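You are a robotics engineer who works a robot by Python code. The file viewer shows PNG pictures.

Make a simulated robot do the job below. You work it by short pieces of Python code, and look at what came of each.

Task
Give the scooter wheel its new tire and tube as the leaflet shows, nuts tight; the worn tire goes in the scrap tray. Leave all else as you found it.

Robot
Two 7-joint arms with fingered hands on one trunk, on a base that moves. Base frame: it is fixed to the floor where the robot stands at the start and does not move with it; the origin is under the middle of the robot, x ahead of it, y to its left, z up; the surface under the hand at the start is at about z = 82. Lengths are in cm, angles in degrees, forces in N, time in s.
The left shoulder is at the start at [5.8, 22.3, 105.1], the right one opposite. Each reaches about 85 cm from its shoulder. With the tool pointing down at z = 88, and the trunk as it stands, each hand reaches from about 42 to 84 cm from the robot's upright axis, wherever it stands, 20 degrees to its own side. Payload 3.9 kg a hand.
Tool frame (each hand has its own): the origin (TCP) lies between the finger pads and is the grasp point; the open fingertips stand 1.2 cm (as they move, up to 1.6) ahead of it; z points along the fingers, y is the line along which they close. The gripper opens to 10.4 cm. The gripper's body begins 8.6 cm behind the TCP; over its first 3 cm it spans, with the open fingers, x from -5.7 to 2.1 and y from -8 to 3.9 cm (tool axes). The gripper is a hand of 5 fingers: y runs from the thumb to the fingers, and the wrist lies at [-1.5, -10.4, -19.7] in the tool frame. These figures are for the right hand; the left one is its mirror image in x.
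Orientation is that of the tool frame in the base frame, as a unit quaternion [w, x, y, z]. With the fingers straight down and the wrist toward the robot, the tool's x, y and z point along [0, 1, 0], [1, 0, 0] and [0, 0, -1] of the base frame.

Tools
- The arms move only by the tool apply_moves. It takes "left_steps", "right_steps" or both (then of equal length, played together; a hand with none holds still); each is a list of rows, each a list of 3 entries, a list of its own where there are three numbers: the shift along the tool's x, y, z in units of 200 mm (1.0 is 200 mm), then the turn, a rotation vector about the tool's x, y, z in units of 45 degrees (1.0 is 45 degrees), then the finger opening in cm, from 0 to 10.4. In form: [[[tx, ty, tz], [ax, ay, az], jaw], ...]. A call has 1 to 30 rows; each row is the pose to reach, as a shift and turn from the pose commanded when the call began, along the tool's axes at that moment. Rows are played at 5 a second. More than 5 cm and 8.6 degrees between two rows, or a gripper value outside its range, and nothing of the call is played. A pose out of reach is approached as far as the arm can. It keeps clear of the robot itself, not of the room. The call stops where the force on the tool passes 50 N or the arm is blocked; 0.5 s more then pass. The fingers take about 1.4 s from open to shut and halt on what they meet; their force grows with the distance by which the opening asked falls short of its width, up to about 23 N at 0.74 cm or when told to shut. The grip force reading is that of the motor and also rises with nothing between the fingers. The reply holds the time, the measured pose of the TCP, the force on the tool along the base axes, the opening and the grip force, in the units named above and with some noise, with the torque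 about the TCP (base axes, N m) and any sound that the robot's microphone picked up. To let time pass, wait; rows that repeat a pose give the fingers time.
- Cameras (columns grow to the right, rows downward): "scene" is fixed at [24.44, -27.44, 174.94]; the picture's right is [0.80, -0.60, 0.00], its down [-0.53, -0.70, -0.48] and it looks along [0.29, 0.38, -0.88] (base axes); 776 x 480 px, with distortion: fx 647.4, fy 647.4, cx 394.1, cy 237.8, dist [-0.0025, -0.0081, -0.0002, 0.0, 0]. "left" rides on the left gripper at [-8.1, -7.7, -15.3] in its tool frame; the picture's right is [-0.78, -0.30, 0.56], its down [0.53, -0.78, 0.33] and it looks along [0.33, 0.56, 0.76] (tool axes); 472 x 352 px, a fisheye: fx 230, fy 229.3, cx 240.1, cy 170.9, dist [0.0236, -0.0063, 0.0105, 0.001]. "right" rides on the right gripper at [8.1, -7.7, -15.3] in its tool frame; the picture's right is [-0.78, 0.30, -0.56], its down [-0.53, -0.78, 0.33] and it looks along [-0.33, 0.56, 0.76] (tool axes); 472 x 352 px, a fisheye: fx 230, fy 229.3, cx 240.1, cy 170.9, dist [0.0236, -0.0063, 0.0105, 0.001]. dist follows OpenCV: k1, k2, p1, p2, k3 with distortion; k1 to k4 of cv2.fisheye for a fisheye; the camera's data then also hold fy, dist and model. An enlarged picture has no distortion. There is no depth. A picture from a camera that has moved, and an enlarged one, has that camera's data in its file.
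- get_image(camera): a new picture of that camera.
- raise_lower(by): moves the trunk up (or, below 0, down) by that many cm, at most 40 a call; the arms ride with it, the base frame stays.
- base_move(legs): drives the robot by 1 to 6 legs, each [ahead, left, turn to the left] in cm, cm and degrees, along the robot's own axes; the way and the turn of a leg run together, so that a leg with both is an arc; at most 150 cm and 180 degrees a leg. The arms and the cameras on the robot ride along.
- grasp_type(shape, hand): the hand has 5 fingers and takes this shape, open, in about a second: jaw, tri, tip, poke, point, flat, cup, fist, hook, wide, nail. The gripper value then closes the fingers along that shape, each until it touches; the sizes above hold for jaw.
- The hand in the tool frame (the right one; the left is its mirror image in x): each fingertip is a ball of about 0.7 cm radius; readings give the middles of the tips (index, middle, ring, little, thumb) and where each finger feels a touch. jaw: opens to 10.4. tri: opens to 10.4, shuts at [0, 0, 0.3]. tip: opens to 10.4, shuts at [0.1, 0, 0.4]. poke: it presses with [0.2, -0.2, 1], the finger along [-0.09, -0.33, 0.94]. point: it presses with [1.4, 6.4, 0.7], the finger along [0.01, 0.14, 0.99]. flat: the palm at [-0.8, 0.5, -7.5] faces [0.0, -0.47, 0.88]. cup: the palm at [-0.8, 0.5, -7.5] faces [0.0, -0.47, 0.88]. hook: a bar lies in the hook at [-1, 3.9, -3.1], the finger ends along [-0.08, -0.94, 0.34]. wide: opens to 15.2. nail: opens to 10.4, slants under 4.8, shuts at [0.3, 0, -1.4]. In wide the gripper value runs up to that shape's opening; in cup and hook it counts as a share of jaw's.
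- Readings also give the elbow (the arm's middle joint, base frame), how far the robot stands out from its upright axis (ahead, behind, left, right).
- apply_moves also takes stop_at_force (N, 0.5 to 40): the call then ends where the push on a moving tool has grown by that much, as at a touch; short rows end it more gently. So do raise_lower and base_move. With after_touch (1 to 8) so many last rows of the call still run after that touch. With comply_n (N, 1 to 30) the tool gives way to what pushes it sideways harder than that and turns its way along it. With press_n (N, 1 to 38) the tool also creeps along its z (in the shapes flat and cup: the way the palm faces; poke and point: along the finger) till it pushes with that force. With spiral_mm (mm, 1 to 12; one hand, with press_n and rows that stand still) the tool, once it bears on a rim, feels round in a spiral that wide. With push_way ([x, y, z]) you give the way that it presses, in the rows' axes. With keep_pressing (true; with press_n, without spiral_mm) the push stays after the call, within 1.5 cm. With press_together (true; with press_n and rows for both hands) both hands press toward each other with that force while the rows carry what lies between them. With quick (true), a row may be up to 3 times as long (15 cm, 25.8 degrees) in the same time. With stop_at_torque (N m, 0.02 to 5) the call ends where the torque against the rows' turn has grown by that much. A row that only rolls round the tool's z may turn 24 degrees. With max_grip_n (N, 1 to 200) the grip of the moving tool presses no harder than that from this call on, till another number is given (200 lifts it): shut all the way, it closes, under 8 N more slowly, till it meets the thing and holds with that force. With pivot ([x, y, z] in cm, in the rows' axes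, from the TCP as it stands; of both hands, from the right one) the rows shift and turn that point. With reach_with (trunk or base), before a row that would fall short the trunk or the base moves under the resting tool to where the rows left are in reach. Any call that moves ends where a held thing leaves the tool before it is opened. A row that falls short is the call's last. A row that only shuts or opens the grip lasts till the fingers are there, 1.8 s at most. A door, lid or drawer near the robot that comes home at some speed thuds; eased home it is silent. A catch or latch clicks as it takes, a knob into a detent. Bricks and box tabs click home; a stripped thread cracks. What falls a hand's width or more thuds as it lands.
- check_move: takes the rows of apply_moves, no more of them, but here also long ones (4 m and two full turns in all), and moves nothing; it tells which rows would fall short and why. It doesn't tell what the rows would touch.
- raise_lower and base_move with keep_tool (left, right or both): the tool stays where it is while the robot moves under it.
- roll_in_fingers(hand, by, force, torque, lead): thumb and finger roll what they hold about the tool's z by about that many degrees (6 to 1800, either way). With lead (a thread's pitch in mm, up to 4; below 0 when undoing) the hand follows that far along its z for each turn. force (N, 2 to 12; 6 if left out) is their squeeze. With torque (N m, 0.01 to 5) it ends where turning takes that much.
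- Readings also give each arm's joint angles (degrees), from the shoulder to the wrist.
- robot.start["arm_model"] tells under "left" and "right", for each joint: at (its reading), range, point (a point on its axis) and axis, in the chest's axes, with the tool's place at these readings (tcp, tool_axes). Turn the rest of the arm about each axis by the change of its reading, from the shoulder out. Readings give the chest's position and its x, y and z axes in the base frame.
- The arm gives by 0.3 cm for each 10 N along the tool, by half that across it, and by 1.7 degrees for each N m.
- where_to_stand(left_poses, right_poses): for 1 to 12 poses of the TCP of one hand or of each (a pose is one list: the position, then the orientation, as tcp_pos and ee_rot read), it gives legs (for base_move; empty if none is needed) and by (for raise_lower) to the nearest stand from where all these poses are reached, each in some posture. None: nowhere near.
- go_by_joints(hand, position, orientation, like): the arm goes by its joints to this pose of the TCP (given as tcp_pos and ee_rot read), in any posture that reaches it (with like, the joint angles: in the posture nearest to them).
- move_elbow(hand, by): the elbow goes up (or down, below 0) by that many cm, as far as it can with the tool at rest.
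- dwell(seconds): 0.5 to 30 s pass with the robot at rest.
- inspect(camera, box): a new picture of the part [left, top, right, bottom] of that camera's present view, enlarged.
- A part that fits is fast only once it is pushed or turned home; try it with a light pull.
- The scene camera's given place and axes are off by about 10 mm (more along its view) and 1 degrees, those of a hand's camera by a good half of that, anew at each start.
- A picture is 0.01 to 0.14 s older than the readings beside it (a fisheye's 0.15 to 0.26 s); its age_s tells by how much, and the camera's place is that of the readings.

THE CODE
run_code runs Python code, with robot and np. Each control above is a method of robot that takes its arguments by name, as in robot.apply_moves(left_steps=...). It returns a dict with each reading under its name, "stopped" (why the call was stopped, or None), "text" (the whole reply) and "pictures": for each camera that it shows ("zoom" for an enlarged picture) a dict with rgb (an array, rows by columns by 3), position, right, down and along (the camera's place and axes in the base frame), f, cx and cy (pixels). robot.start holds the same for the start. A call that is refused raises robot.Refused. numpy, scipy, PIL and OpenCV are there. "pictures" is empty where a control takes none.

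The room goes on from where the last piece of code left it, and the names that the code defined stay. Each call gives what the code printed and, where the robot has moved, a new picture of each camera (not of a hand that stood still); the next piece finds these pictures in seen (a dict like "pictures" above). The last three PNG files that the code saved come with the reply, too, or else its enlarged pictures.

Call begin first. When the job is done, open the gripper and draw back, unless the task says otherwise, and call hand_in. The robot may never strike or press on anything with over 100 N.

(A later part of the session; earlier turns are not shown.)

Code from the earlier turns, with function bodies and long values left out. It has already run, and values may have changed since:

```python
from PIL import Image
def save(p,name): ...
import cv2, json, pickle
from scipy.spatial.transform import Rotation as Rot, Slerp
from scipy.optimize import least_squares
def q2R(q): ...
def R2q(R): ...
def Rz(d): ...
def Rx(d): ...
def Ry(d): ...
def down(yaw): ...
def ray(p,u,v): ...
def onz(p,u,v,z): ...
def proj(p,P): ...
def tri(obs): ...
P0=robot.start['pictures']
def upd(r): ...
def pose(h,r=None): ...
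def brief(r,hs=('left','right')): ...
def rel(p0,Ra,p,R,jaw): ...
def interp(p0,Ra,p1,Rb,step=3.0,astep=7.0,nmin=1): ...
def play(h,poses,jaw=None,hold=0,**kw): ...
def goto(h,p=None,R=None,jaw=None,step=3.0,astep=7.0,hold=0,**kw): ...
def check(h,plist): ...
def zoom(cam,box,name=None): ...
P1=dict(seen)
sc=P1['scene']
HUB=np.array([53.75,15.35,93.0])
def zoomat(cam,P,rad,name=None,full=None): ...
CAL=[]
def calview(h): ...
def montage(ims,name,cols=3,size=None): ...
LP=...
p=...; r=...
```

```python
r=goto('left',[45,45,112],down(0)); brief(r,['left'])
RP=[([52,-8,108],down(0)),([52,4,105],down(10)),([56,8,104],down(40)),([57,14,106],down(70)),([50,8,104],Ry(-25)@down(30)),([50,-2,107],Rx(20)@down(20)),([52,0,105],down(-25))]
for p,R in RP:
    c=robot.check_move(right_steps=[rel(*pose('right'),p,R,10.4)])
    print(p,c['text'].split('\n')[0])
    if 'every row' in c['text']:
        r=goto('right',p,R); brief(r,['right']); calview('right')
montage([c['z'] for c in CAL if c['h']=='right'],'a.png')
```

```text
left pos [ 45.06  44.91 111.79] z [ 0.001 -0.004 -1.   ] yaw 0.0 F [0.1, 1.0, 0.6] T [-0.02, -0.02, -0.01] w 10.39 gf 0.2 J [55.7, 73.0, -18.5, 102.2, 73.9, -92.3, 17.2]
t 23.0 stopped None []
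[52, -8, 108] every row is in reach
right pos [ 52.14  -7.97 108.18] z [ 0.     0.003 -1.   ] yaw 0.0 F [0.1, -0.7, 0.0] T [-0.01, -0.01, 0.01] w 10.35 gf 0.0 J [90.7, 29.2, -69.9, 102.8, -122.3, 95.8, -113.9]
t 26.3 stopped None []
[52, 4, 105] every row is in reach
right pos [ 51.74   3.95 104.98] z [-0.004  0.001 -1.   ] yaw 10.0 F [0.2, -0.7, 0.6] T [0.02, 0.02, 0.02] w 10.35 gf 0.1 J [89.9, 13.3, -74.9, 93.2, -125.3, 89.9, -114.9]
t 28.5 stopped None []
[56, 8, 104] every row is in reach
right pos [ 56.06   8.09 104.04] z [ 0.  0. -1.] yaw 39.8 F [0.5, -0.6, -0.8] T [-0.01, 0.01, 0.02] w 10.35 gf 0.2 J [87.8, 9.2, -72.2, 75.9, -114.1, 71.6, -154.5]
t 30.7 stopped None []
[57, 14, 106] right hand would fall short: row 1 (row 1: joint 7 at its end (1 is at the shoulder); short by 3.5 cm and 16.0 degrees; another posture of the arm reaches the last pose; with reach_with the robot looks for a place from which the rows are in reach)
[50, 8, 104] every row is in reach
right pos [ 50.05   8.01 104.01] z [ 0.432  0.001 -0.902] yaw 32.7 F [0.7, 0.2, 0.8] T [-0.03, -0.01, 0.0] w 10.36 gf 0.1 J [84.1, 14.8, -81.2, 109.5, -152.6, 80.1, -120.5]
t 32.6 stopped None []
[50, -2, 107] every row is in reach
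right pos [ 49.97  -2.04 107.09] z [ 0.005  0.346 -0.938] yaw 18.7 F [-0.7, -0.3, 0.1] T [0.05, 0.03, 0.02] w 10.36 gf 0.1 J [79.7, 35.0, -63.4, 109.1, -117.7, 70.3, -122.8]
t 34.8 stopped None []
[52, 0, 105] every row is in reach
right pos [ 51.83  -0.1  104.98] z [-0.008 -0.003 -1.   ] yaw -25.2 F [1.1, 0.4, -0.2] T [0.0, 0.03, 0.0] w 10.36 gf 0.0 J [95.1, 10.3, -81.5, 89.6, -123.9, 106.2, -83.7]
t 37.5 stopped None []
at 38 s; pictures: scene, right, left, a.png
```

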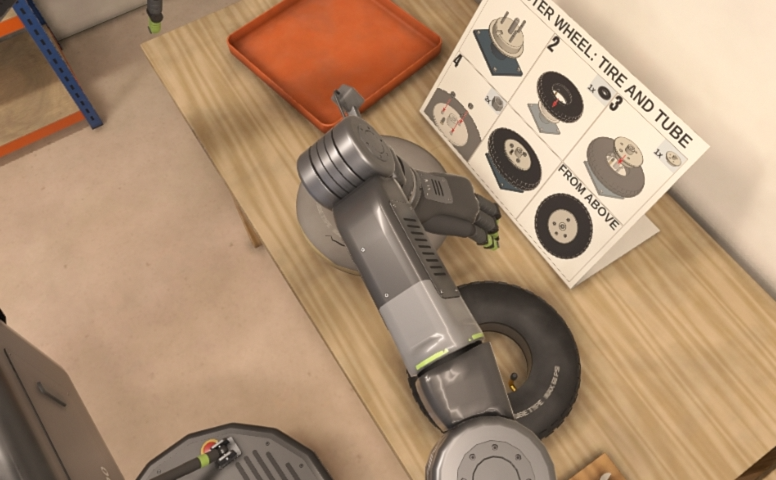

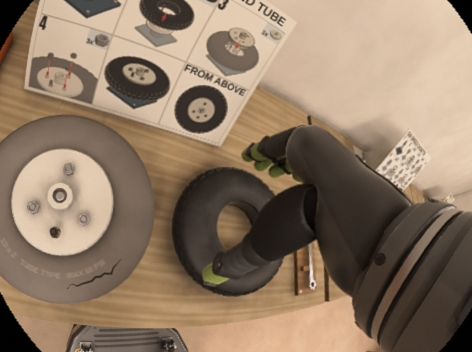

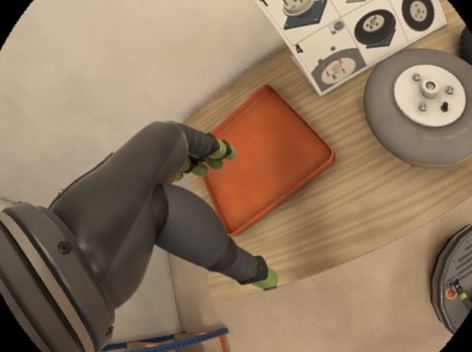

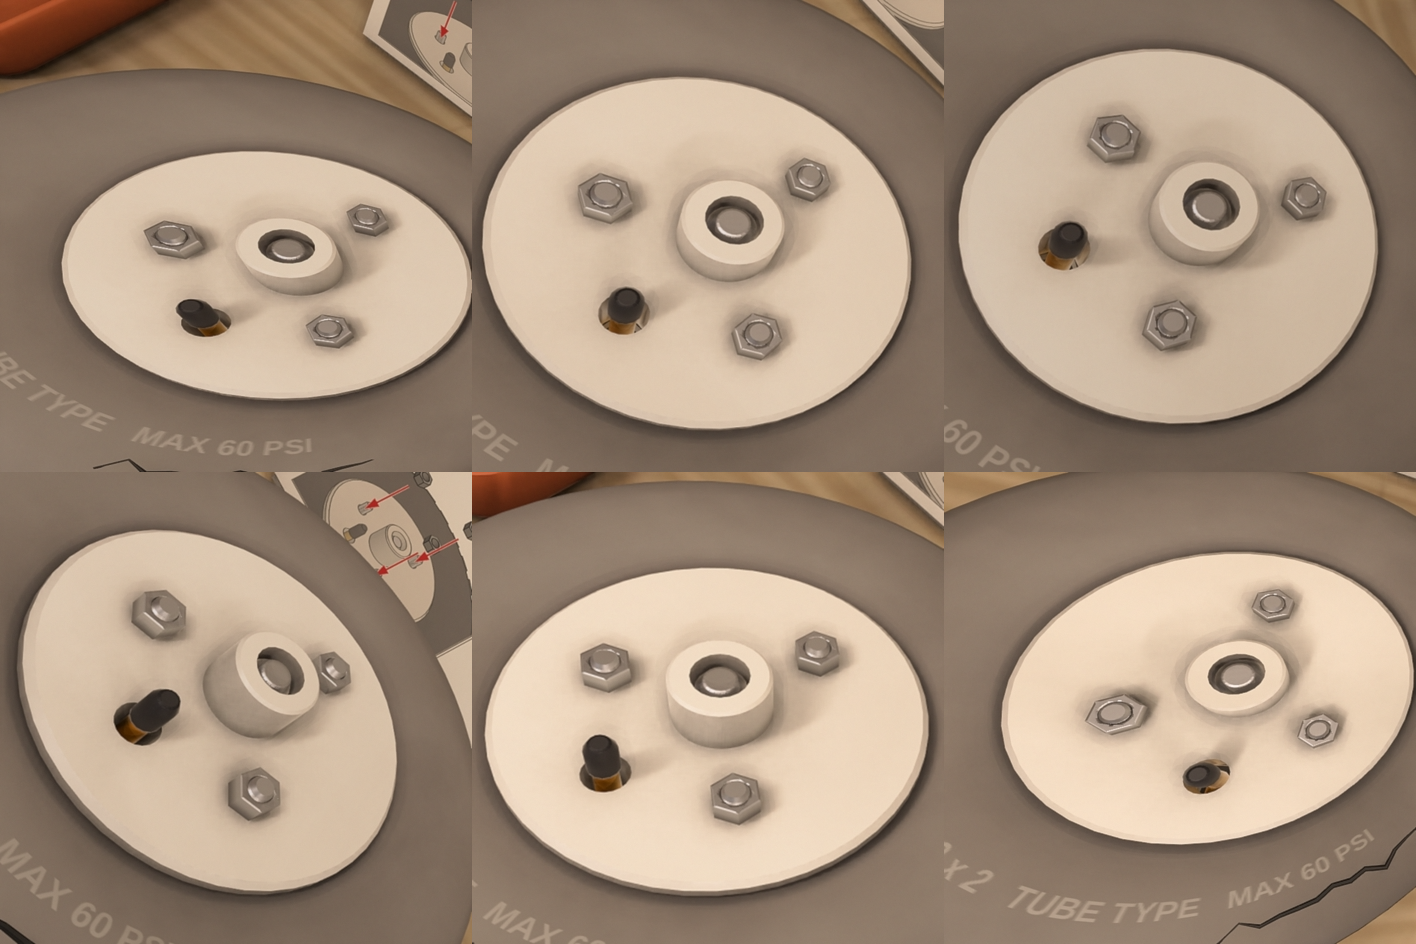

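```python
r=goto('right',[50,-28,106],down(0)); brief(r,['right'])
sz=zoom('scene',[320,145,430,245],'b.png')
sleaf=zoom('scene',[410,0,720,290])
lab=[dict(A=(147,144),B=(339,229),C=(135,317),X=(201,219),V=(268,329)),
dict(A=(589,182),B=(795,145),C=(703,336),X=(684,211),V=(821,260)),
dict(A=(1049,216),B=(1189,88),C=(1251,294),X=(1153,192),V=(1290,167)),
dict(A=(148,618),B=(316,631),C=(162,780),X=(187,660),V=(267,742)),
dict(A=(641,608),B=(782,737),C=(561,739),X=(658,685),V=(674,793)),
dict(A=(1100,599),B=(1291,701),C=(1088,768),X=(1160,673),V=(1234,786)),
dict(C=(170,235),A=(367,216),B=(329,328),X=(288,249),V=(190,308)),
dict(C=(604,193),A=(810,175),B=(758,333),X=(733,222),V=(626,299)),
dict(C=(1115,134),A=(1307,195),B=(1171,323),X=(1208,206),V=(1071,234)),
dict(C=(165,608),A=(336,669),B=(260,791),X=(274,675),V=(167,701)),
dict(C=(606,660),A=(819,647),B=(736,792),X=(720,679),V=(600,746)),
dict(C=(1115,712),A=(1273,603),B=(1319,729),X=(1237,675),V=(1198,776))]
for c,l in zip(CAL,lab): c['lab']={k:(u%472,v%472) for k,(u,v) in l.items()}
for h in ('left','right'):
    for k in 'ABCXV': print(h,k,tri([(c['z'],*c['lab'][k]) for c in CAL if c['h']==h]))
# leaflet rectification
BL=np.array([72.5,29.5,82.]);BR=np.array([70.7,-11.6,82.]);TR=np.array([86.6,-12.5,107.6])
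e1=(BR-BL)/np.linalg.norm(BR-BL); e2=TR-BR; e2-=e1*(e2@e1); e2/=np.linalg.norm(e2)
gu,gv=np.meshgrid(np.arange(0,43,0.08),np.arange(31,0,-0.08))
GP=BL+gu[...,None]*e1+gv[...,None]*e2
def warp(p,G):
    uv=proj(p,G.reshape(-1,3)).reshape(G.shape[:2]+(2,)).astype(np.float32)
    return cv2.remap(p['rgb'],uv[...,0],uv[...,1],cv2.INTER_CUBIC),uv
ws=[warp(c['leaf'],GP) for c in CAL]+[warp(sleaf,GP)]
montage([cv2.resize(w[0],None,fx=.6,fy=.6) for w in ws],'a.png',cols=4)
```

```text
right pos [ 50.06 -28.09 106.1 ] z [ 0.  0. -1.] yaw -0.2 F [0.1, 0.5, -0.7] T [-0.03, -0.02, -0.03] w 10.36 gf 0.1 J [94.8, 62.9, -78.3, 111.0, -111.5, 77.8, -131.0]
t 40.6 stopped None []
left A (array([57.163, 14.929, 93.578]), [0.11, 0.24, 0.46, 0.18, 0.34, 0.31])
left B (array([51.523, 12.299, 93.716]), [0.13, 0.2, 0.47, 0.23, 0.35, 0.31])
left C (array([52.03 , 18.464, 93.657]), [0.13, 0.24, 0.44, 0.18, 0.33, 0.24])
left X (array([53.567, 15.225, 94.509]), [0.1, 0.24, 0.5, 0.19, 0.35, 0.35])
left V (array([49.699, 15.559, 94.433]), [0.16, 0.21, 0.42, 0.2, 0.3, 0.24])
right A (array([57.502, 15.48 , 92.792]), [0.24, 0.14, 0.22, 0.09, 0.23, 0.37])
right B (array([51.942, 12.82 , 92.799]), [0.25, 0.15, 0.22, 0.09, 0.24, 0.4])
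right C (array([52.396, 18.958, 92.884]), [0.21, 0.14, 0.19, 0.11, 0.22, 0.38])
right X (array([53.932, 15.775, 93.687]), [0.25, 0.11, 0.21, 0.1, 0.26, 0.36])
right V (array([50.054, 16.006, 93.698]), [0.22, 0.13, 0.17, 0.12, 0.19, 0.35])
at 41 s; pictures: scene, right, b.png, a.png
```

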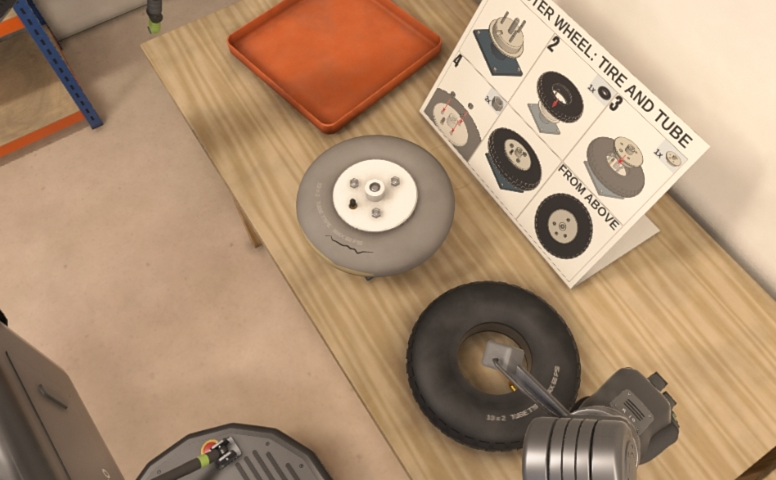

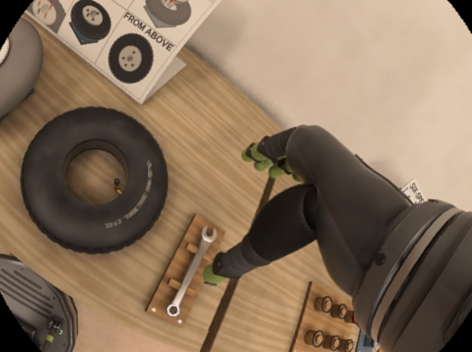

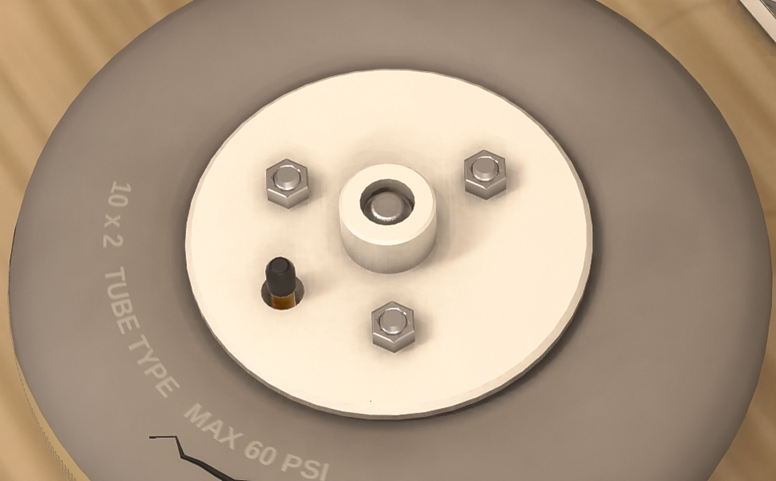

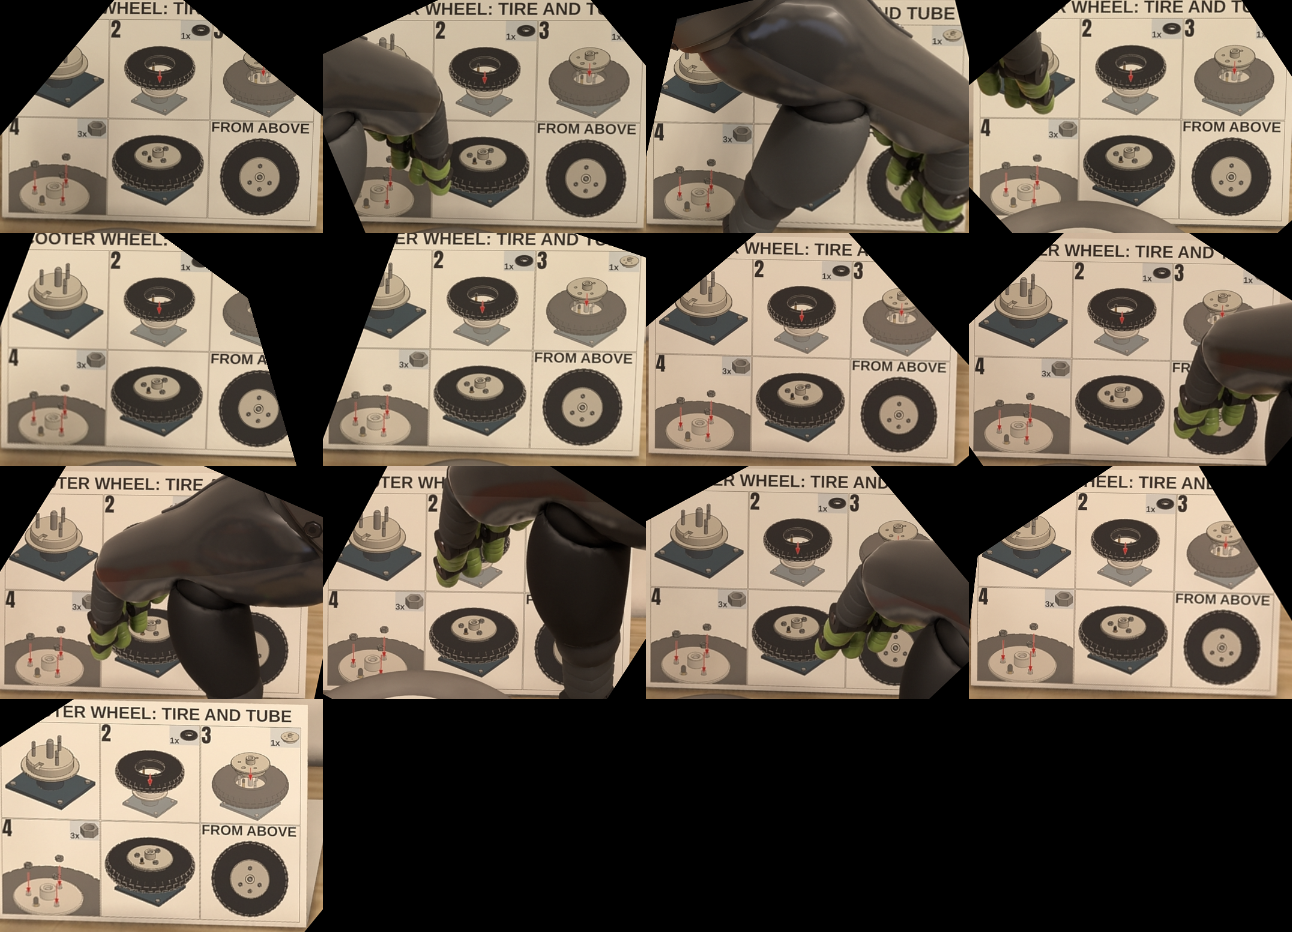

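```python
ref=cv2.cvtColor(ws[-1][0],cv2.COLOR_RGB2GRAY)
mask=np.zeros_like(ref); mask[40:350,25:490]=255
mask[cv2.erode((ref>0).astype(np.uint8),np.ones((45,45)))==0]=0
pts=cv2.goodFeaturesToTrack(ref,45,0.03,28,mask=mask,blockSize=9)[:,0].astype(int)
OBS=[] # (cam, viewidx, pic, name, u, v)
refb=cv2.GaussianBlur(ref,(0,0),1.0)
for vi,(c,(w,uv)) in enumerate(zip(CAL,ws)):
    g=cv2.cvtColor(w,cv2.COLOR_RGB2GRAY); n=0
    for k,(x,y) in enumerate(pts):
        T=refb[y-16:y+17,x-16:x+17]; x0,y0=max(0,x-42),max(0,y-42)
        A=g[y0:y+43,x0:x+43]
        m=cv2.matchTemplate(A,T,cv2.TM_CCOEFF_NORMED); _,mx,_,(a,b)=cv2.minMaxLoc(m)
        if mx<0.9 or a in(0,m.shape[1]-1) or b in (0,m.shape[0]-1): continue
        da=0.5*(m[b,a-1]-m[b,a+1])/(m[b,a-1]-2*mx+m[b,a+1]); db=0.5*(m[b-1,a]-m[b+1,a])/(m[b-1,a]-2*mx+m[b+1,a])
        xx,yy=x0+a+16+da,y0+b+16+db
        G=BL+xx*0.08*e1+(31-yy*0.08)*e2
        OBS.append((c['h'],vi,c['leaf'],'L%d'%k,*proj(c['leaf'],G)[0])); n+=1
    for k,(u,v) in c['lab'].items(): OBS.append((c['h'],vi,c['z'],k,u,v))
    print(vi,n,end='; ')
for k,(x,y) in enumerate(pts): OBS.append(('scene',12,sleaf,'L%d'%k,*proj(sleaf,BL+x*0.08*e1+(31-y*0.08)*e2)[0]))
for k,(u,v) in dict(A=(485,167),B=(393,319),C=(287,176),X=(387,207),V=(280,266)).items(): OBS.append(('scene',12,sz,k,u,v))
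from collections import Counter
cnt=Counter(o[3] for o in OBS); OBS=[o for o in OBS if cnt[o[3]]>=4]
names=sorted({o[3] for o in OBS}); ni={n:i for i,n in enumerate(names)}
X0=np.array([tri([(o[2],o[4],o[5]) for o in OBS if o[3]==n])[0] for n in names])
def camR(p):
    M=np.array([p['right'],p['down'],p['along']],float).T; U,_,Vt=np.linalg.svd(M); return U@Vt
oR=np.array([camR(o[2]) for o in OBS]); oP=np.array([o[2]['position'] for o in OBS]); oc=np.array([['left','right','scene'].index(o[0]) for o in OBS]); ov=np.array([o[1] for o in OBS]); oi=np.array([ni[o[3]] for o in OBS])
oxy=np.array([[(o[4]-o[2]['cx'])/o[2]['f'],(o[5]-o[2]['cy'])/o[2]['f']] for o in OBS])
def res(x,full=False):
    E=x[:18].reshape(3,6); V=x[18:18+78].reshape(13,6); X=x[96:].reshape(-1,3)
    e=E[oc]+V[ov]
    c=np.einsum('nji,nj->ni',oR,X[oi]-oP)-e[:,:3]
    c=Rot.from_rotvec(e[:,3:],degrees=True).inv().apply(c)
    rr=(c[:,:2]/c[:,2:]-oxy)
    if full: return rr*c[:,2:]
    return np.concatenate([(rr/0.0012).ravel(),(E/np.array([1,1,1,1,1,1])).ravel(),(V/np.array([.04,.04,.04,.08,.08,.08])).ravel()])
sol=least_squares(res,np.concatenate([np.zeros(96),X0.ravel()]),loss='soft_l1')
E=sol.x[:18].reshape(3,6); print('\n',E); print(sol.x[18:96].reshape(13,6))
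rr=res(sol.x,True); print('rms',np.sqrt((rr**2).mean()),np.median(abs(rr)))
XP={n:sol.x[96:].reshape(-1,3)[ni[n]] for n in 'ABCXV'}; print(XP)
cov=np.linalg.inv(sol.jac.T@sol.jac); print(np.sqrt(np.diag(cov))[:18].reshape(3,6), np.sqrt(np.diag(cov))[96:99])
```

```text
0 31; 1 21; 2 13; 3 33; 4 33; 5 37; 6 36; 7 30; 8 15; 9 20; 10 32; 11 35; 
 [[-0.113  0.143  0.131 -0.715 -0.15   0.25 ]
 [ 0.203  0.182 -0.951 -0.054  0.371 -0.1  ]
 [ 0.    -0.015 -0.706 -0.206  0.078  0.458]]
[[ 0.016 -0.046 -0.061  0.054 -0.013 -0.059]
 [-0.025  0.013  0.013 -0.104  0.014 -0.03 ]
 [-0.015 -0.016  0.011  0.039 -0.005 -0.003]
 [ 0.059  0.053 -0.039 -0.059 -0.008  0.046]
 [ 0.    -0.003  0.031 -0.012  0.002 -0.015]
 [-0.013  0.004  0.016  0.044  0.009  0.077]
 [-0.01   0.013 -0.006  0.003 -0.033 -0.015]
 [ 0.088  0.039  0.01   0.048  0.083  0.004]
 [-0.011 -0.002 -0.02   0.    -0.023 -0.014]
 [ 0.032 -0.059  0.035  0.07   0.006  0.02 ]
 [-0.035 -0.001 -0.004 -0.122 -0.034 -0.01 ]
 [-0.016 -0.004 -0.01  -0.033  0.024  0.013]
 [ 0.    -0.    -0.001 -0.001  0.     0.003]]
rms 0.10029390383786503 0.006587914193395437
{'A': array([57.219, 15.327, 93.083]), 'B': array([51.569, 12.624, 93.098]), 'C': array([52.042, 18.872, 93.14 ]), 'X': array([53.58 , 15.608, 94.034]), 'V': array([49.684, 15.912, 93.92 ])}
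[[0.088 0.057 0.112 0.093 0.076 0.108]
 [0.094 0.06  0.111 0.102 0.077 0.108]
 [0.399 0.316 0.344 0.192 0.236 0.163]] [0.053 0.044 0.101]
at 41 s; pictures: none, as the robot has not moved
```

```python
ECAL=dict(left=E[0].copy(),right=E[1].copy(),scene=E[2].copy())
def cal(p,cam,extra=None):
    if p.get('cal'): return p
    e=ECAL[cam]+(0 if extra is None else extra); R=camR(p); q=dict(p); q['position']=np.array(p['position'])+R@e[:3]
    R2=R@Rot.from_rotvec(e[3:],degrees=True).as_matrix(); q['right'],q['down'],q['along']=R2.T; q['cal']=True; q['cam']=cam
    return q
VV=sol.x[18:96].reshape(13,6)
CZ=[cal(c['z'],c['h'],VV[i]) for i,c in enumerate(CAL)]+[cal(sz,'scene')]
def look(cam,P,rad,name=None):
    full=cal(robot.get_image(camera=cam)['pictures'][cam],cam)
    return cal(zoomat(cam,P,rad,name,full=full),cam)
def ortho(p,c,z,half,n=472,grid=None):
    # up = +x, left = +y
    t=(np.arange(n)-(n-1)/2)*(2*half/n)
    G=np.stack([c[0]-t[:,None]+0*t[None,:],c[1]-t[None,:]+0*t[:,None],np.full((n,n),z)],-1)
    im=warp(p,G)[0]
    return im
def o2w(c,half,u,v,n=472):
    s=2*half/n; return np.array([c[0]-(v-(n-1)/2)*s,c[1]-(u-(n-1)/2)*s])
def circ(c,r,z,n=90):
    a=np.linspace(0,2*np.pi,n); return np.stack([c[0]+r*np.cos(a),c[1]+r*np.sin(a),np.full(n,z)],1)
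def hexa(c,ang,z,af=1.3):
    a=np.radians(ang+np.arange(7)*60); r=af/np.sqrt(3); return np.stack([c[0]+r*np.cos(a),c[1]+r*np.sin(a),np.full(7,z)],1)
def draw(p,curves,col=(255,0,0),im=None,sc=1):
    if im is None:
        im=p['rgb'].copy()
        if sc!=1: im=cv2.resize(im,None,fx=sc,fy=sc,interpolation=cv2.INTER_CUBIC)
    for cu in curves:
        uv=(proj(p,cu)+0.5)*sc-0.5
        if len(uv)==1: cv2.drawMarker(im,tuple(int(round(a)) for a in uv[0]),col,cv2.MARKER_CROSS,10,1)
        else: cv2.polylines(im,[np.round(uv*16).astype(np.int32)],False,col,1,cv2.LINE_AA,4)
    return im
HC=(XP['A']+XP['B']+XP['C'])[:2]/3; print(HC)
# photo-consistency scan for heights
def scan(c,half,zs,views,maskf=None):
    out=[]
    for z in zs:
        ims=[cv2.cvtColor(ortho(v,c,z,half,160),cv2.COLOR_RGB2GRAY).astype(float) for v in views]
        ims=np.array([cv2.GaussianBlur(i,(0,0),1)-cv2.GaussianBlur(i,(0,0),5) for i in ims])
        m=np.ones((160,160),bool) if maskf is None else maskf
        out.append((ims.mean(0)[m]**2).mean())
    return zs[int(np.argmax(out))],np.round(out,1)
yy,xx=np.mgrid[:160,:160]; rr_=np.hypot(xx-79.5,yy-79.5)/80
print('rim edge',scan(HC,7,np.arange(91.2,92.8,.1),CZ,(rr_*7>5)&(rr_*7<6.8)))
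print('valve hole',scan(XP['V'],1.2,np.arange(91.6,92.8,.1),CZ))
print('boss',scan(HC,2,np.arange(93.6,95,.1),CZ))
for k in 'ABC': print(k,scan(XP[k],1.0,np.arange(92.3,93.3,.1),CZ,rr_>0.5))
ims=[np.mean([ortho(v,HC,z,7).astype(float) for v in CZ],0).astype(np.uint8) for z in (92.1,94.4)]
montage(ims,'a.png',2)
montage([np.mean([ortho(v,XP[k],92.8,1.2).astype(float) for v in CZ],0).astype(np.uint8) for k in 'ABC'],'b.png',3)
```

```text
[53.61  15.608]
rim edge (np.float64(92.19999999999995), array([118.4, 137.4, 161.4, 192.1, 232.2, 281. , 337.6, 398. , 457.3, 503.7, 528.2, 524.4, 497.7, 453.2, 400.2, 346.7]))
valve hole (np.float64(92.39999999999995), array([ 8.8,  9.3,  9.7, 10. , 10.8, 13. , 16.1, 23.9, 39.2, 39. , 23.3, 16. , 13.6]))
boss (np.float64(94.19999999999996), array([ 35.3,  42.2,  51.5,  67.3,  87. , 104.3, 118.7, 103.6,  68.5,  47. ,  36. ,  28.3,  22.9,  18.7,  15.4]))
A (np.float64(92.99999999999996), array([ 9.3, 12.1, 13. , 12.4, 12.4, 15.5, 24. , 36.4, 30.8, 12.1]))
B (np.float64(92.99999999999996), array([10. , 13.7, 17. , 16.9, 18.4, 20.2, 26.3, 32.9, 20.9,  8.8]))
C (np.float64(92.99999999999996), array([ 8.9, 12.7, 16.2, 16.7, 16.5, 18.3, 24.2, 31.9, 23.4,  8. ]))
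at 41 s; pictures: a.png, b.png
```

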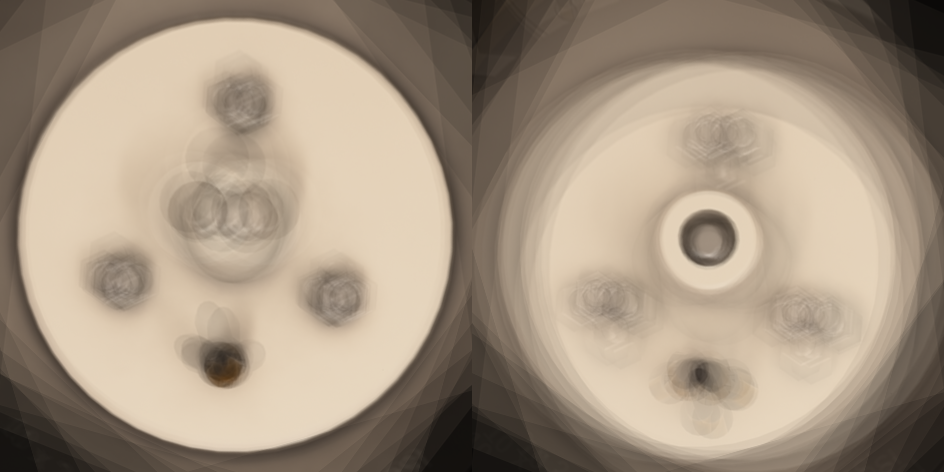

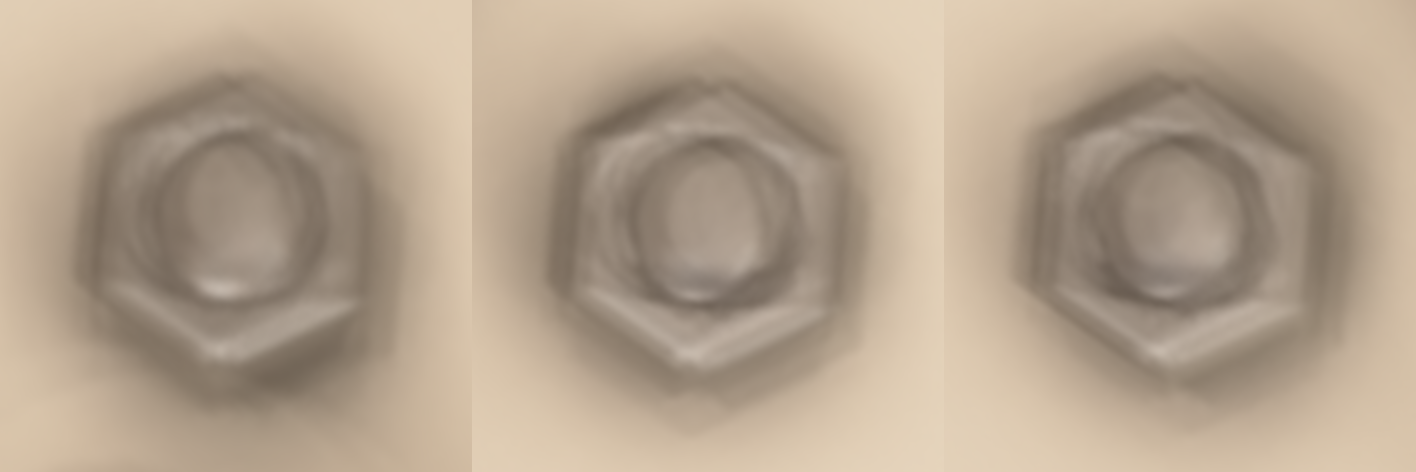

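```python
WV=[];TV=[]
WC=np.array([47,-34.6,83.8]); TC=np.array([53,-13,85.])
for p,R in [([50,-28,100],down(0)),([48,-42,96],down(0)),([44,-46,95],Rx(25)@down(-20)),([50,-36,96],down(-60))]:
    c=robot.check_move(right_steps=[rel(*pose('right'),p,R,10.4)])
    print(p,c['text'].split('\n')[0])
    if 'every row' in c['text']:
        r=goto('right',p,R); brief(r,['right']); upd(robot.dwell(seconds=0.6))
        WV.append(dict(all=look('right',WC,11),ring=look('right',[39.7,-34.1,83.8],3),opn=look('right',[54.3,-35.2,83.8],3)))
        try: TV.append(look('right',TC,13))
        except Exception as e: print(e)
montage([w['all'] for w in WV],'a.png',2)
montage([w['ring'] for w in WV]+[w['opn'] for w in WV],'b.png',4)
```

```text
[50, -28, 100] every row is in reach
right pos [ 50.06 -27.92  99.97] z [ 0.003  0.    -1.   ] yaw 0.3 F [0.0, -0.7, 0.2] T [0.0, 0.0, 0.02] w 10.36 gf 0.0 J [87.7, 64.2, -81.1, 113.0, -118.4, 71.0, -128.0]
t 41.6 stopped None []
[48, -42, 96] every row is in reach
right pos [ 47.89 -42.    95.99] z [ 0.003 -0.    -1.   ] yaw -0.2 F [0.4, 0.9, 0.5] T [-0.01, -0.05, 0.01] w 10.36 gf 0.1 J [80.7, 80.7, -80.9, 105.8, -110.6, 55.4, -148.9]
t 44.2 stopped None []
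[44, -46, 95] every row is in reach
right pos [ 44.02 -45.94  94.96] z [ 0.004  0.428 -0.904] yaw -18.5 F [0.7, -0.5, 0.0] T [-0.01, 0.0, 0.01] w 10.36 gf 0.0 J [76.0, 90.5, -81.2, 99.3, -86.1, 47.1, -145.2]
t 46.3 stopped None []
[50, -36, 96] every row is in reach
right pos [ 49.94 -36.1   95.9 ] z [ 0.002 -0.001 -1.   ] yaw -59.9 F [-0.7, 0.0, 0.1] T [0.02, -0.01, 0.0] w 10.36 gf 0.1 J [87.9, 57.4, -87.5, 105.1, -128.2, 100.0, -75.5]
t 49.5 stopped None []
at 50 s; pictures: scene, right, a.png, b.png
```

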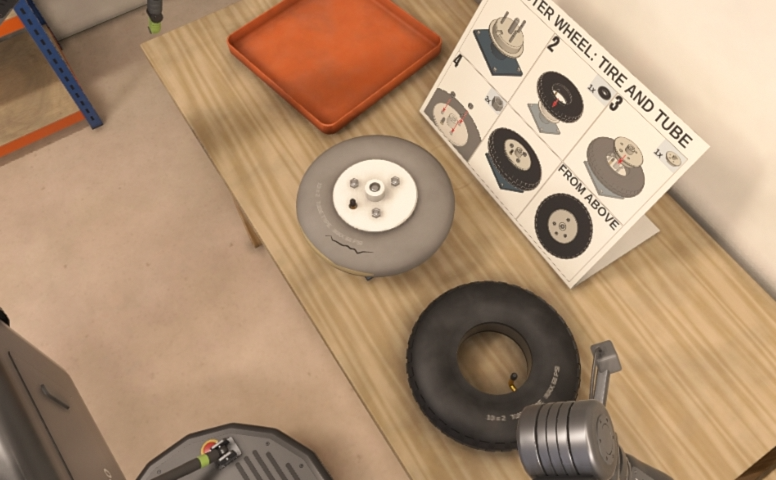

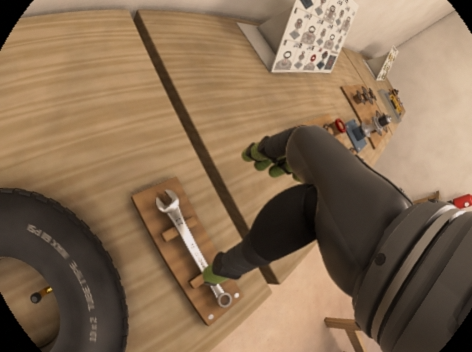

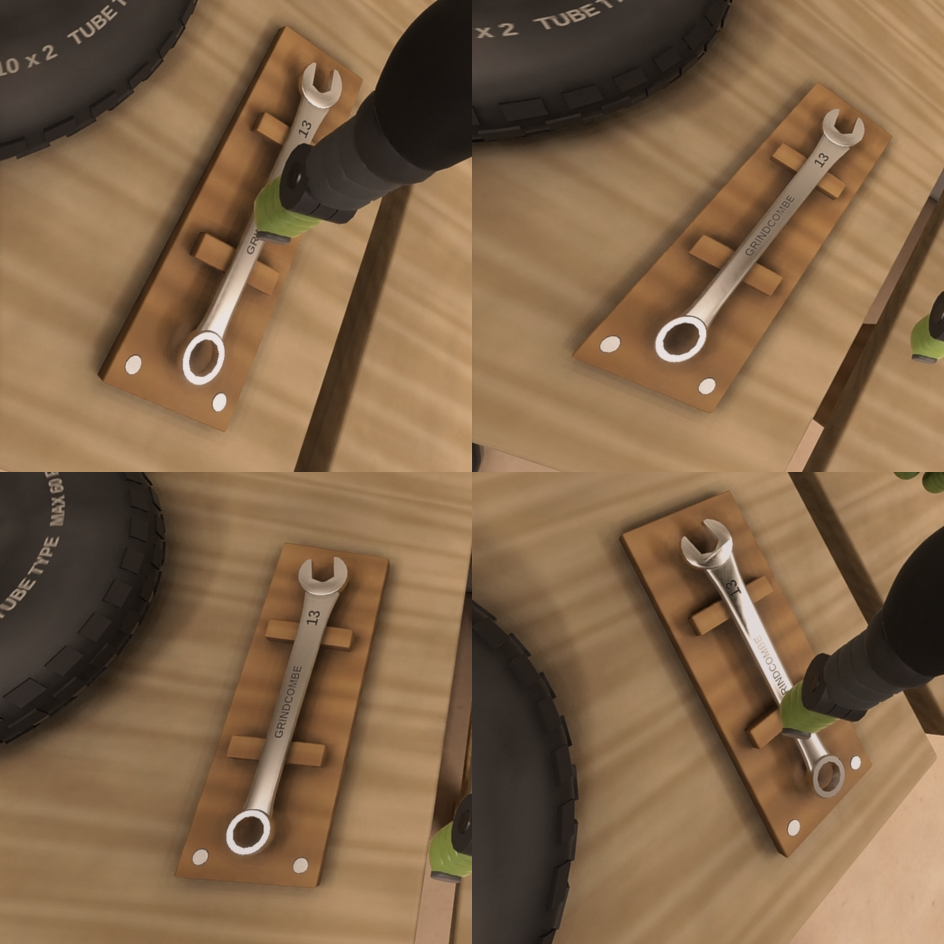

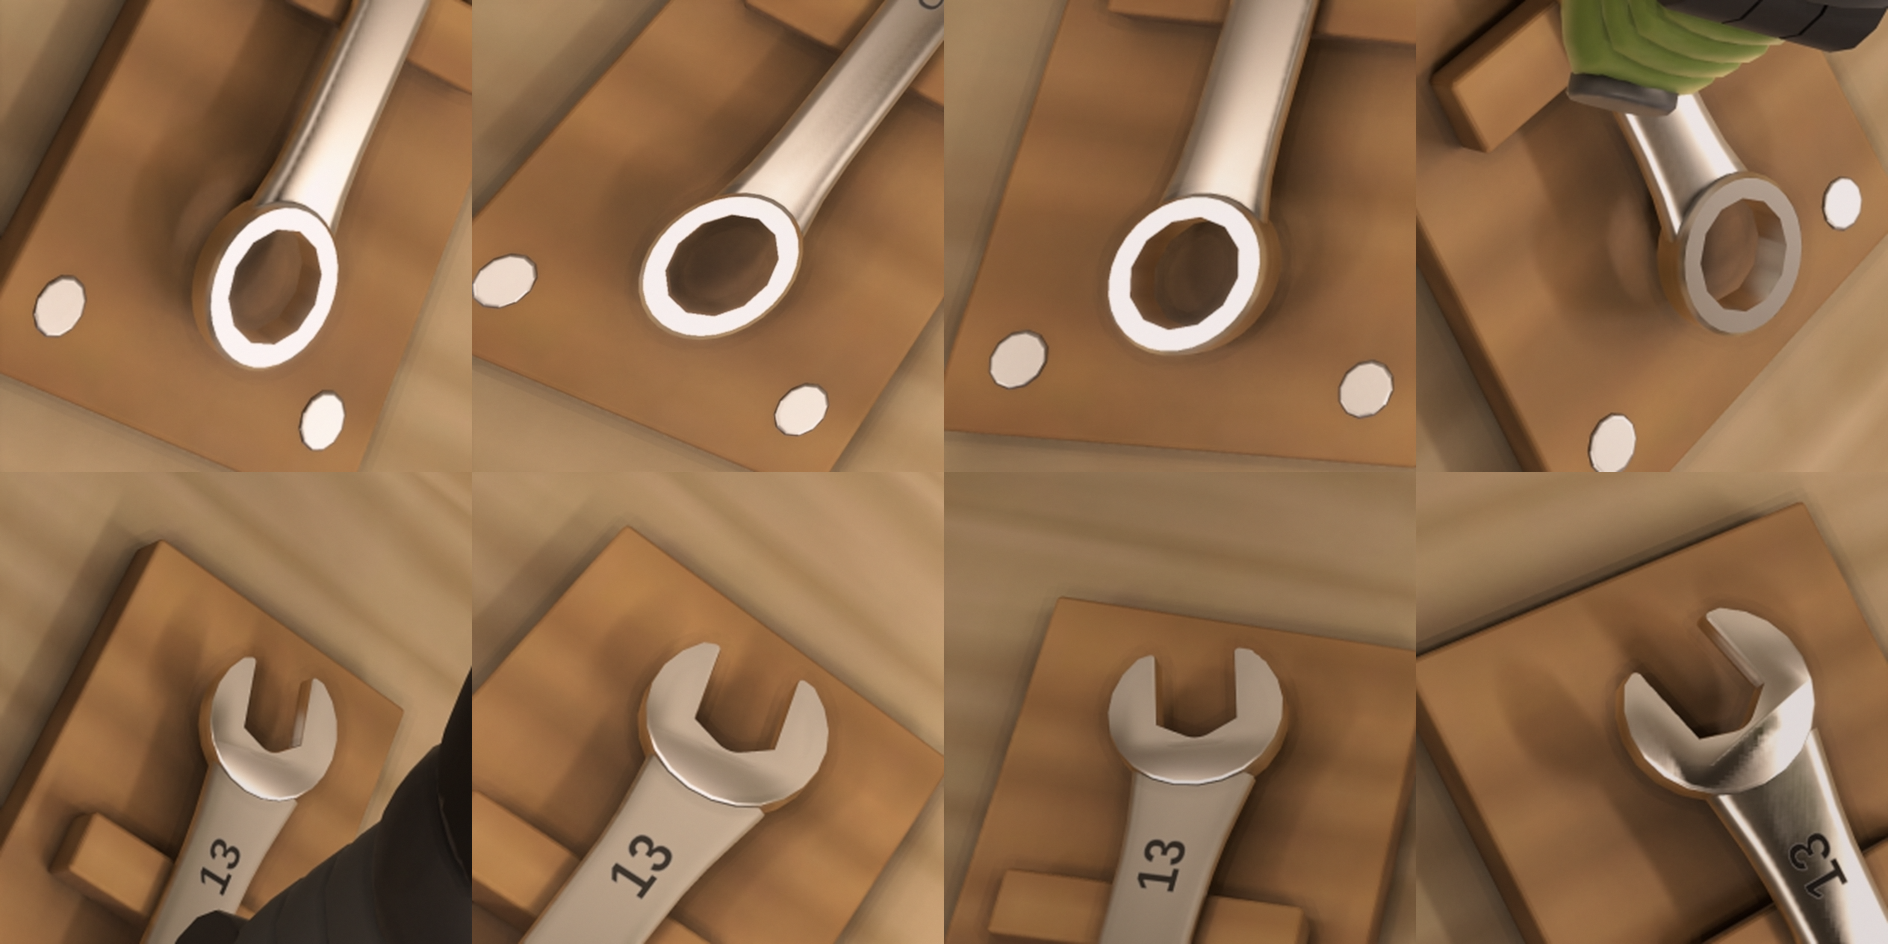

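```python
def T4(key,uvs): return tri([(w[key],uv[0]%472,uv[1]%472) for w,uv in zip(WV,uvs) if uv is not None])
print('ring',T4('ring',[(274,287),(722,265),(1184,273),(1742,254)]))
print('screw1',T4('ring',[(60,306),(504,281),(1018,360),(1612,443)]))
print('screw2',T4('ring',[(322,421),(801,409),(1366,390),(1842,203)]))
print('open L',T4('opn',[(245,727),(695,718),(1156,723),(1702,739)]))
print('open R',T4('opn',[(300,742),(775,750),(1236,716),(1762,686)]))
print('13',T4('opn',[(220,868),(641,865),(1161,865),(1790,865)]))
print('board corner',T4('opn',[(162,541),(627,526),(1060,598),None]))
print('text',scan([47.3,-34.6],1.5,np.arange(83,85,.1),[w['all'] for w in WV[1:3]]))
print('ring',scan([39.7,-34.1],1.3,np.arange(83,85.5,.1),[w['ring'] for w in WV]))
print('table',scan([42,-28],2,np.arange(80.5,83,.1),[w['all'] for w in WV]))
montage([ortho(WV[1]['all'],[47,-34.5],84.0,11,700),ortho(WV[2]['all'],[47,-34.5],84.0,11,700)],'a.png',2)
```

```text
ring (array([ 38.974, -34.396,  85.062]), [0.02, 0.03, 0.03, 0.03])
screw1 (array([ 37.785, -31.843,  83.451]), [0.04, 0.03, 0.03, 0.04])
screw2 (array([ 37.392, -36.805,  83.455]), [0.03, 0.04, 0.04, 0.04])
open L (array([ 53.437, -34.965,  84.904]), [0.04, 0.05, 0.05, 0.05])
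open R (array([ 53.714, -36.264,  84.866]), [0.07, 0.03, 0.06, 0.08])
13 (array([ 50.937, -35.449,  84.554]), [0.19, 0.03, 0.02, 0.19])
board corner (array([ 56.714, -32.369,  83.314]), [0.02, 0.05, 0.03])
text (np.float64(84.59999999999991), array([17.5, 17. , 15.9, 15.2, 15.7, 16.9, 17.2, 16.1, 14.5, 14. , 15.6, 18.2, 20.4, 21.8, 23.3, 25. , 25.5, 22.9, 18.1, 13.9]))
ring (np.float64(84.99999999999989), array([ 58.1,  56.9,  58.6,  63.7,  66.4,  63.5,  60.8,  59.2,  58.3,  59.2,  61.1,  64.3,  68.1,  64.3,  63.5,  68.6,  73.3,  85.2, 102. , 127.4,
       156.5, 141.3, 111.4,  83.6,  63.4]))
table (np.float64(82.2999999999999), array([0.1, 0.1, 0.1, 0.1, 0.1, 0.2, 0.2, 0.2, 0.1, 0.2, 0.2, 0.2, 0.2, 0.2, 0.2, 0.2, 0.2, 0.3, 0.3, 0.3, 0.2, 0.2, 0.2, 0.2, 0.2]))
at 50 s; pictures: a.png
```

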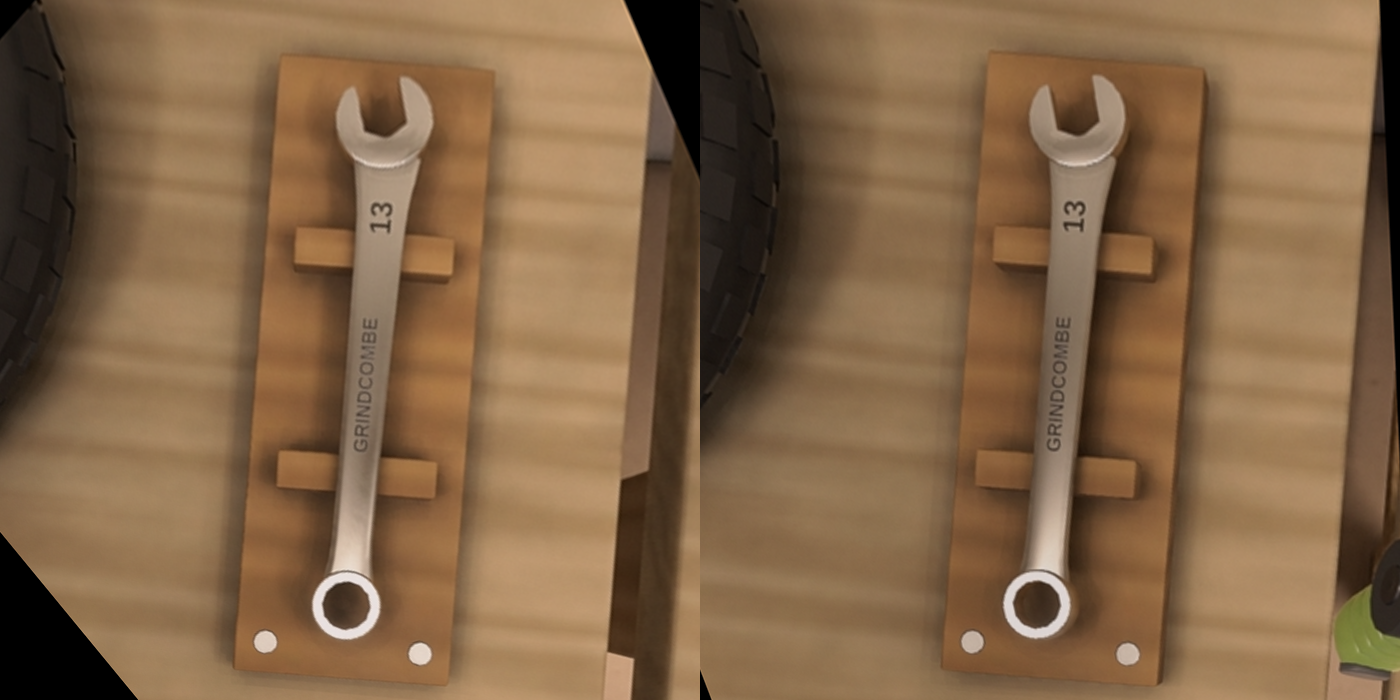

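```python
RC=np.array([38.974,-34.396,85.062])
ims=[]
for w in WV:
    im=ortho(w['ring'],RC,85.06,1.3); 
    for a in range(12):
        t=np.radians(-4.4+30*a); cv2.circle(im,(int(235.5-0.77*np.sin(t)/2.6*472),int(235.5-0.77*np.cos(t)/2.6*472)),2,(255,0,0),-1)
    ims.append(im)
montage(ims,'a.png',4)
# old tire text heights
print('MAX60',scan([46,11],1.5,np.arange(91,93,.1),[CZ[6],CZ[11],CZ[12]]))
montage([ortho(t,TC,87.3,13) for t in TV[:3]],'b.png',3)
print('block',T4('all',[None,(699,236),(230,736),None]))
p0,Ra=pose('right')
WA=-4.4; wd=np.array([np.cos(np.radians(WA)),np.sin(np.radians(WA)),0])
G=RC+wd*8.7; G[2]=95
print(robot.check_move(right_steps=[rel(p0,Ra,G,down(85.6),4)])['text'])
def wp(nut,ha,s=8.7,z=93.2): return [*(XP[nut][:2]+s*np.array([np.cos(np.radians(ha)),np.sin(np.radians(ha))])),z,*R2q(down(ha+90))]
for n,has in dict(A=[-90,-60,-30,0],B=[-120,-90,-60,-30],C=[-15,15,45]).items():
    print(n,robot.where_to_stand(right_poses=[wp(n,ha) for ha in has])['text'])
```

```text
MAX60 (np.float64(92.29999999999993), array([28.9, 27.9, 28.1, 28.9, 30. , 30.5, 30.3, 30.7, 31.4, 31.3, 30.5, 31.6, 37.5, 43.3, 42. , 38.2, 32.6, 28.5, 27. , 25. ]))
block (array([ 43.719, -32.156,  84.09 ]), [0.07, 0.07])
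right hand would fall short: row 1 (row 1: joint 7 at its end (1 is at the shoulder); short by 1.1 cm and 63.0 degrees; another posture of the arm reaches the last pose; with reach_with the robot looks for a place from which the rows are in reach)
right fingertips at the last pose, as now bent (base frame): [[47.5, -29.2, 94.7], [49.2, -29.2, 94.6], [50.9, -29.4, 95.0], [52.4, -29.7, 96.9], [47.2, -40.9, 94.8]]
A legs: [[22.5, 7.5, 0.0]]
by: 0.0
B legs: [[7.5, 0.0, 0.0]]
by: 0.0
C legs: [[22.5, 15.0, 0.0]]
by: 0.0
at 50 s; pictures: scene, a.png, b.png
```

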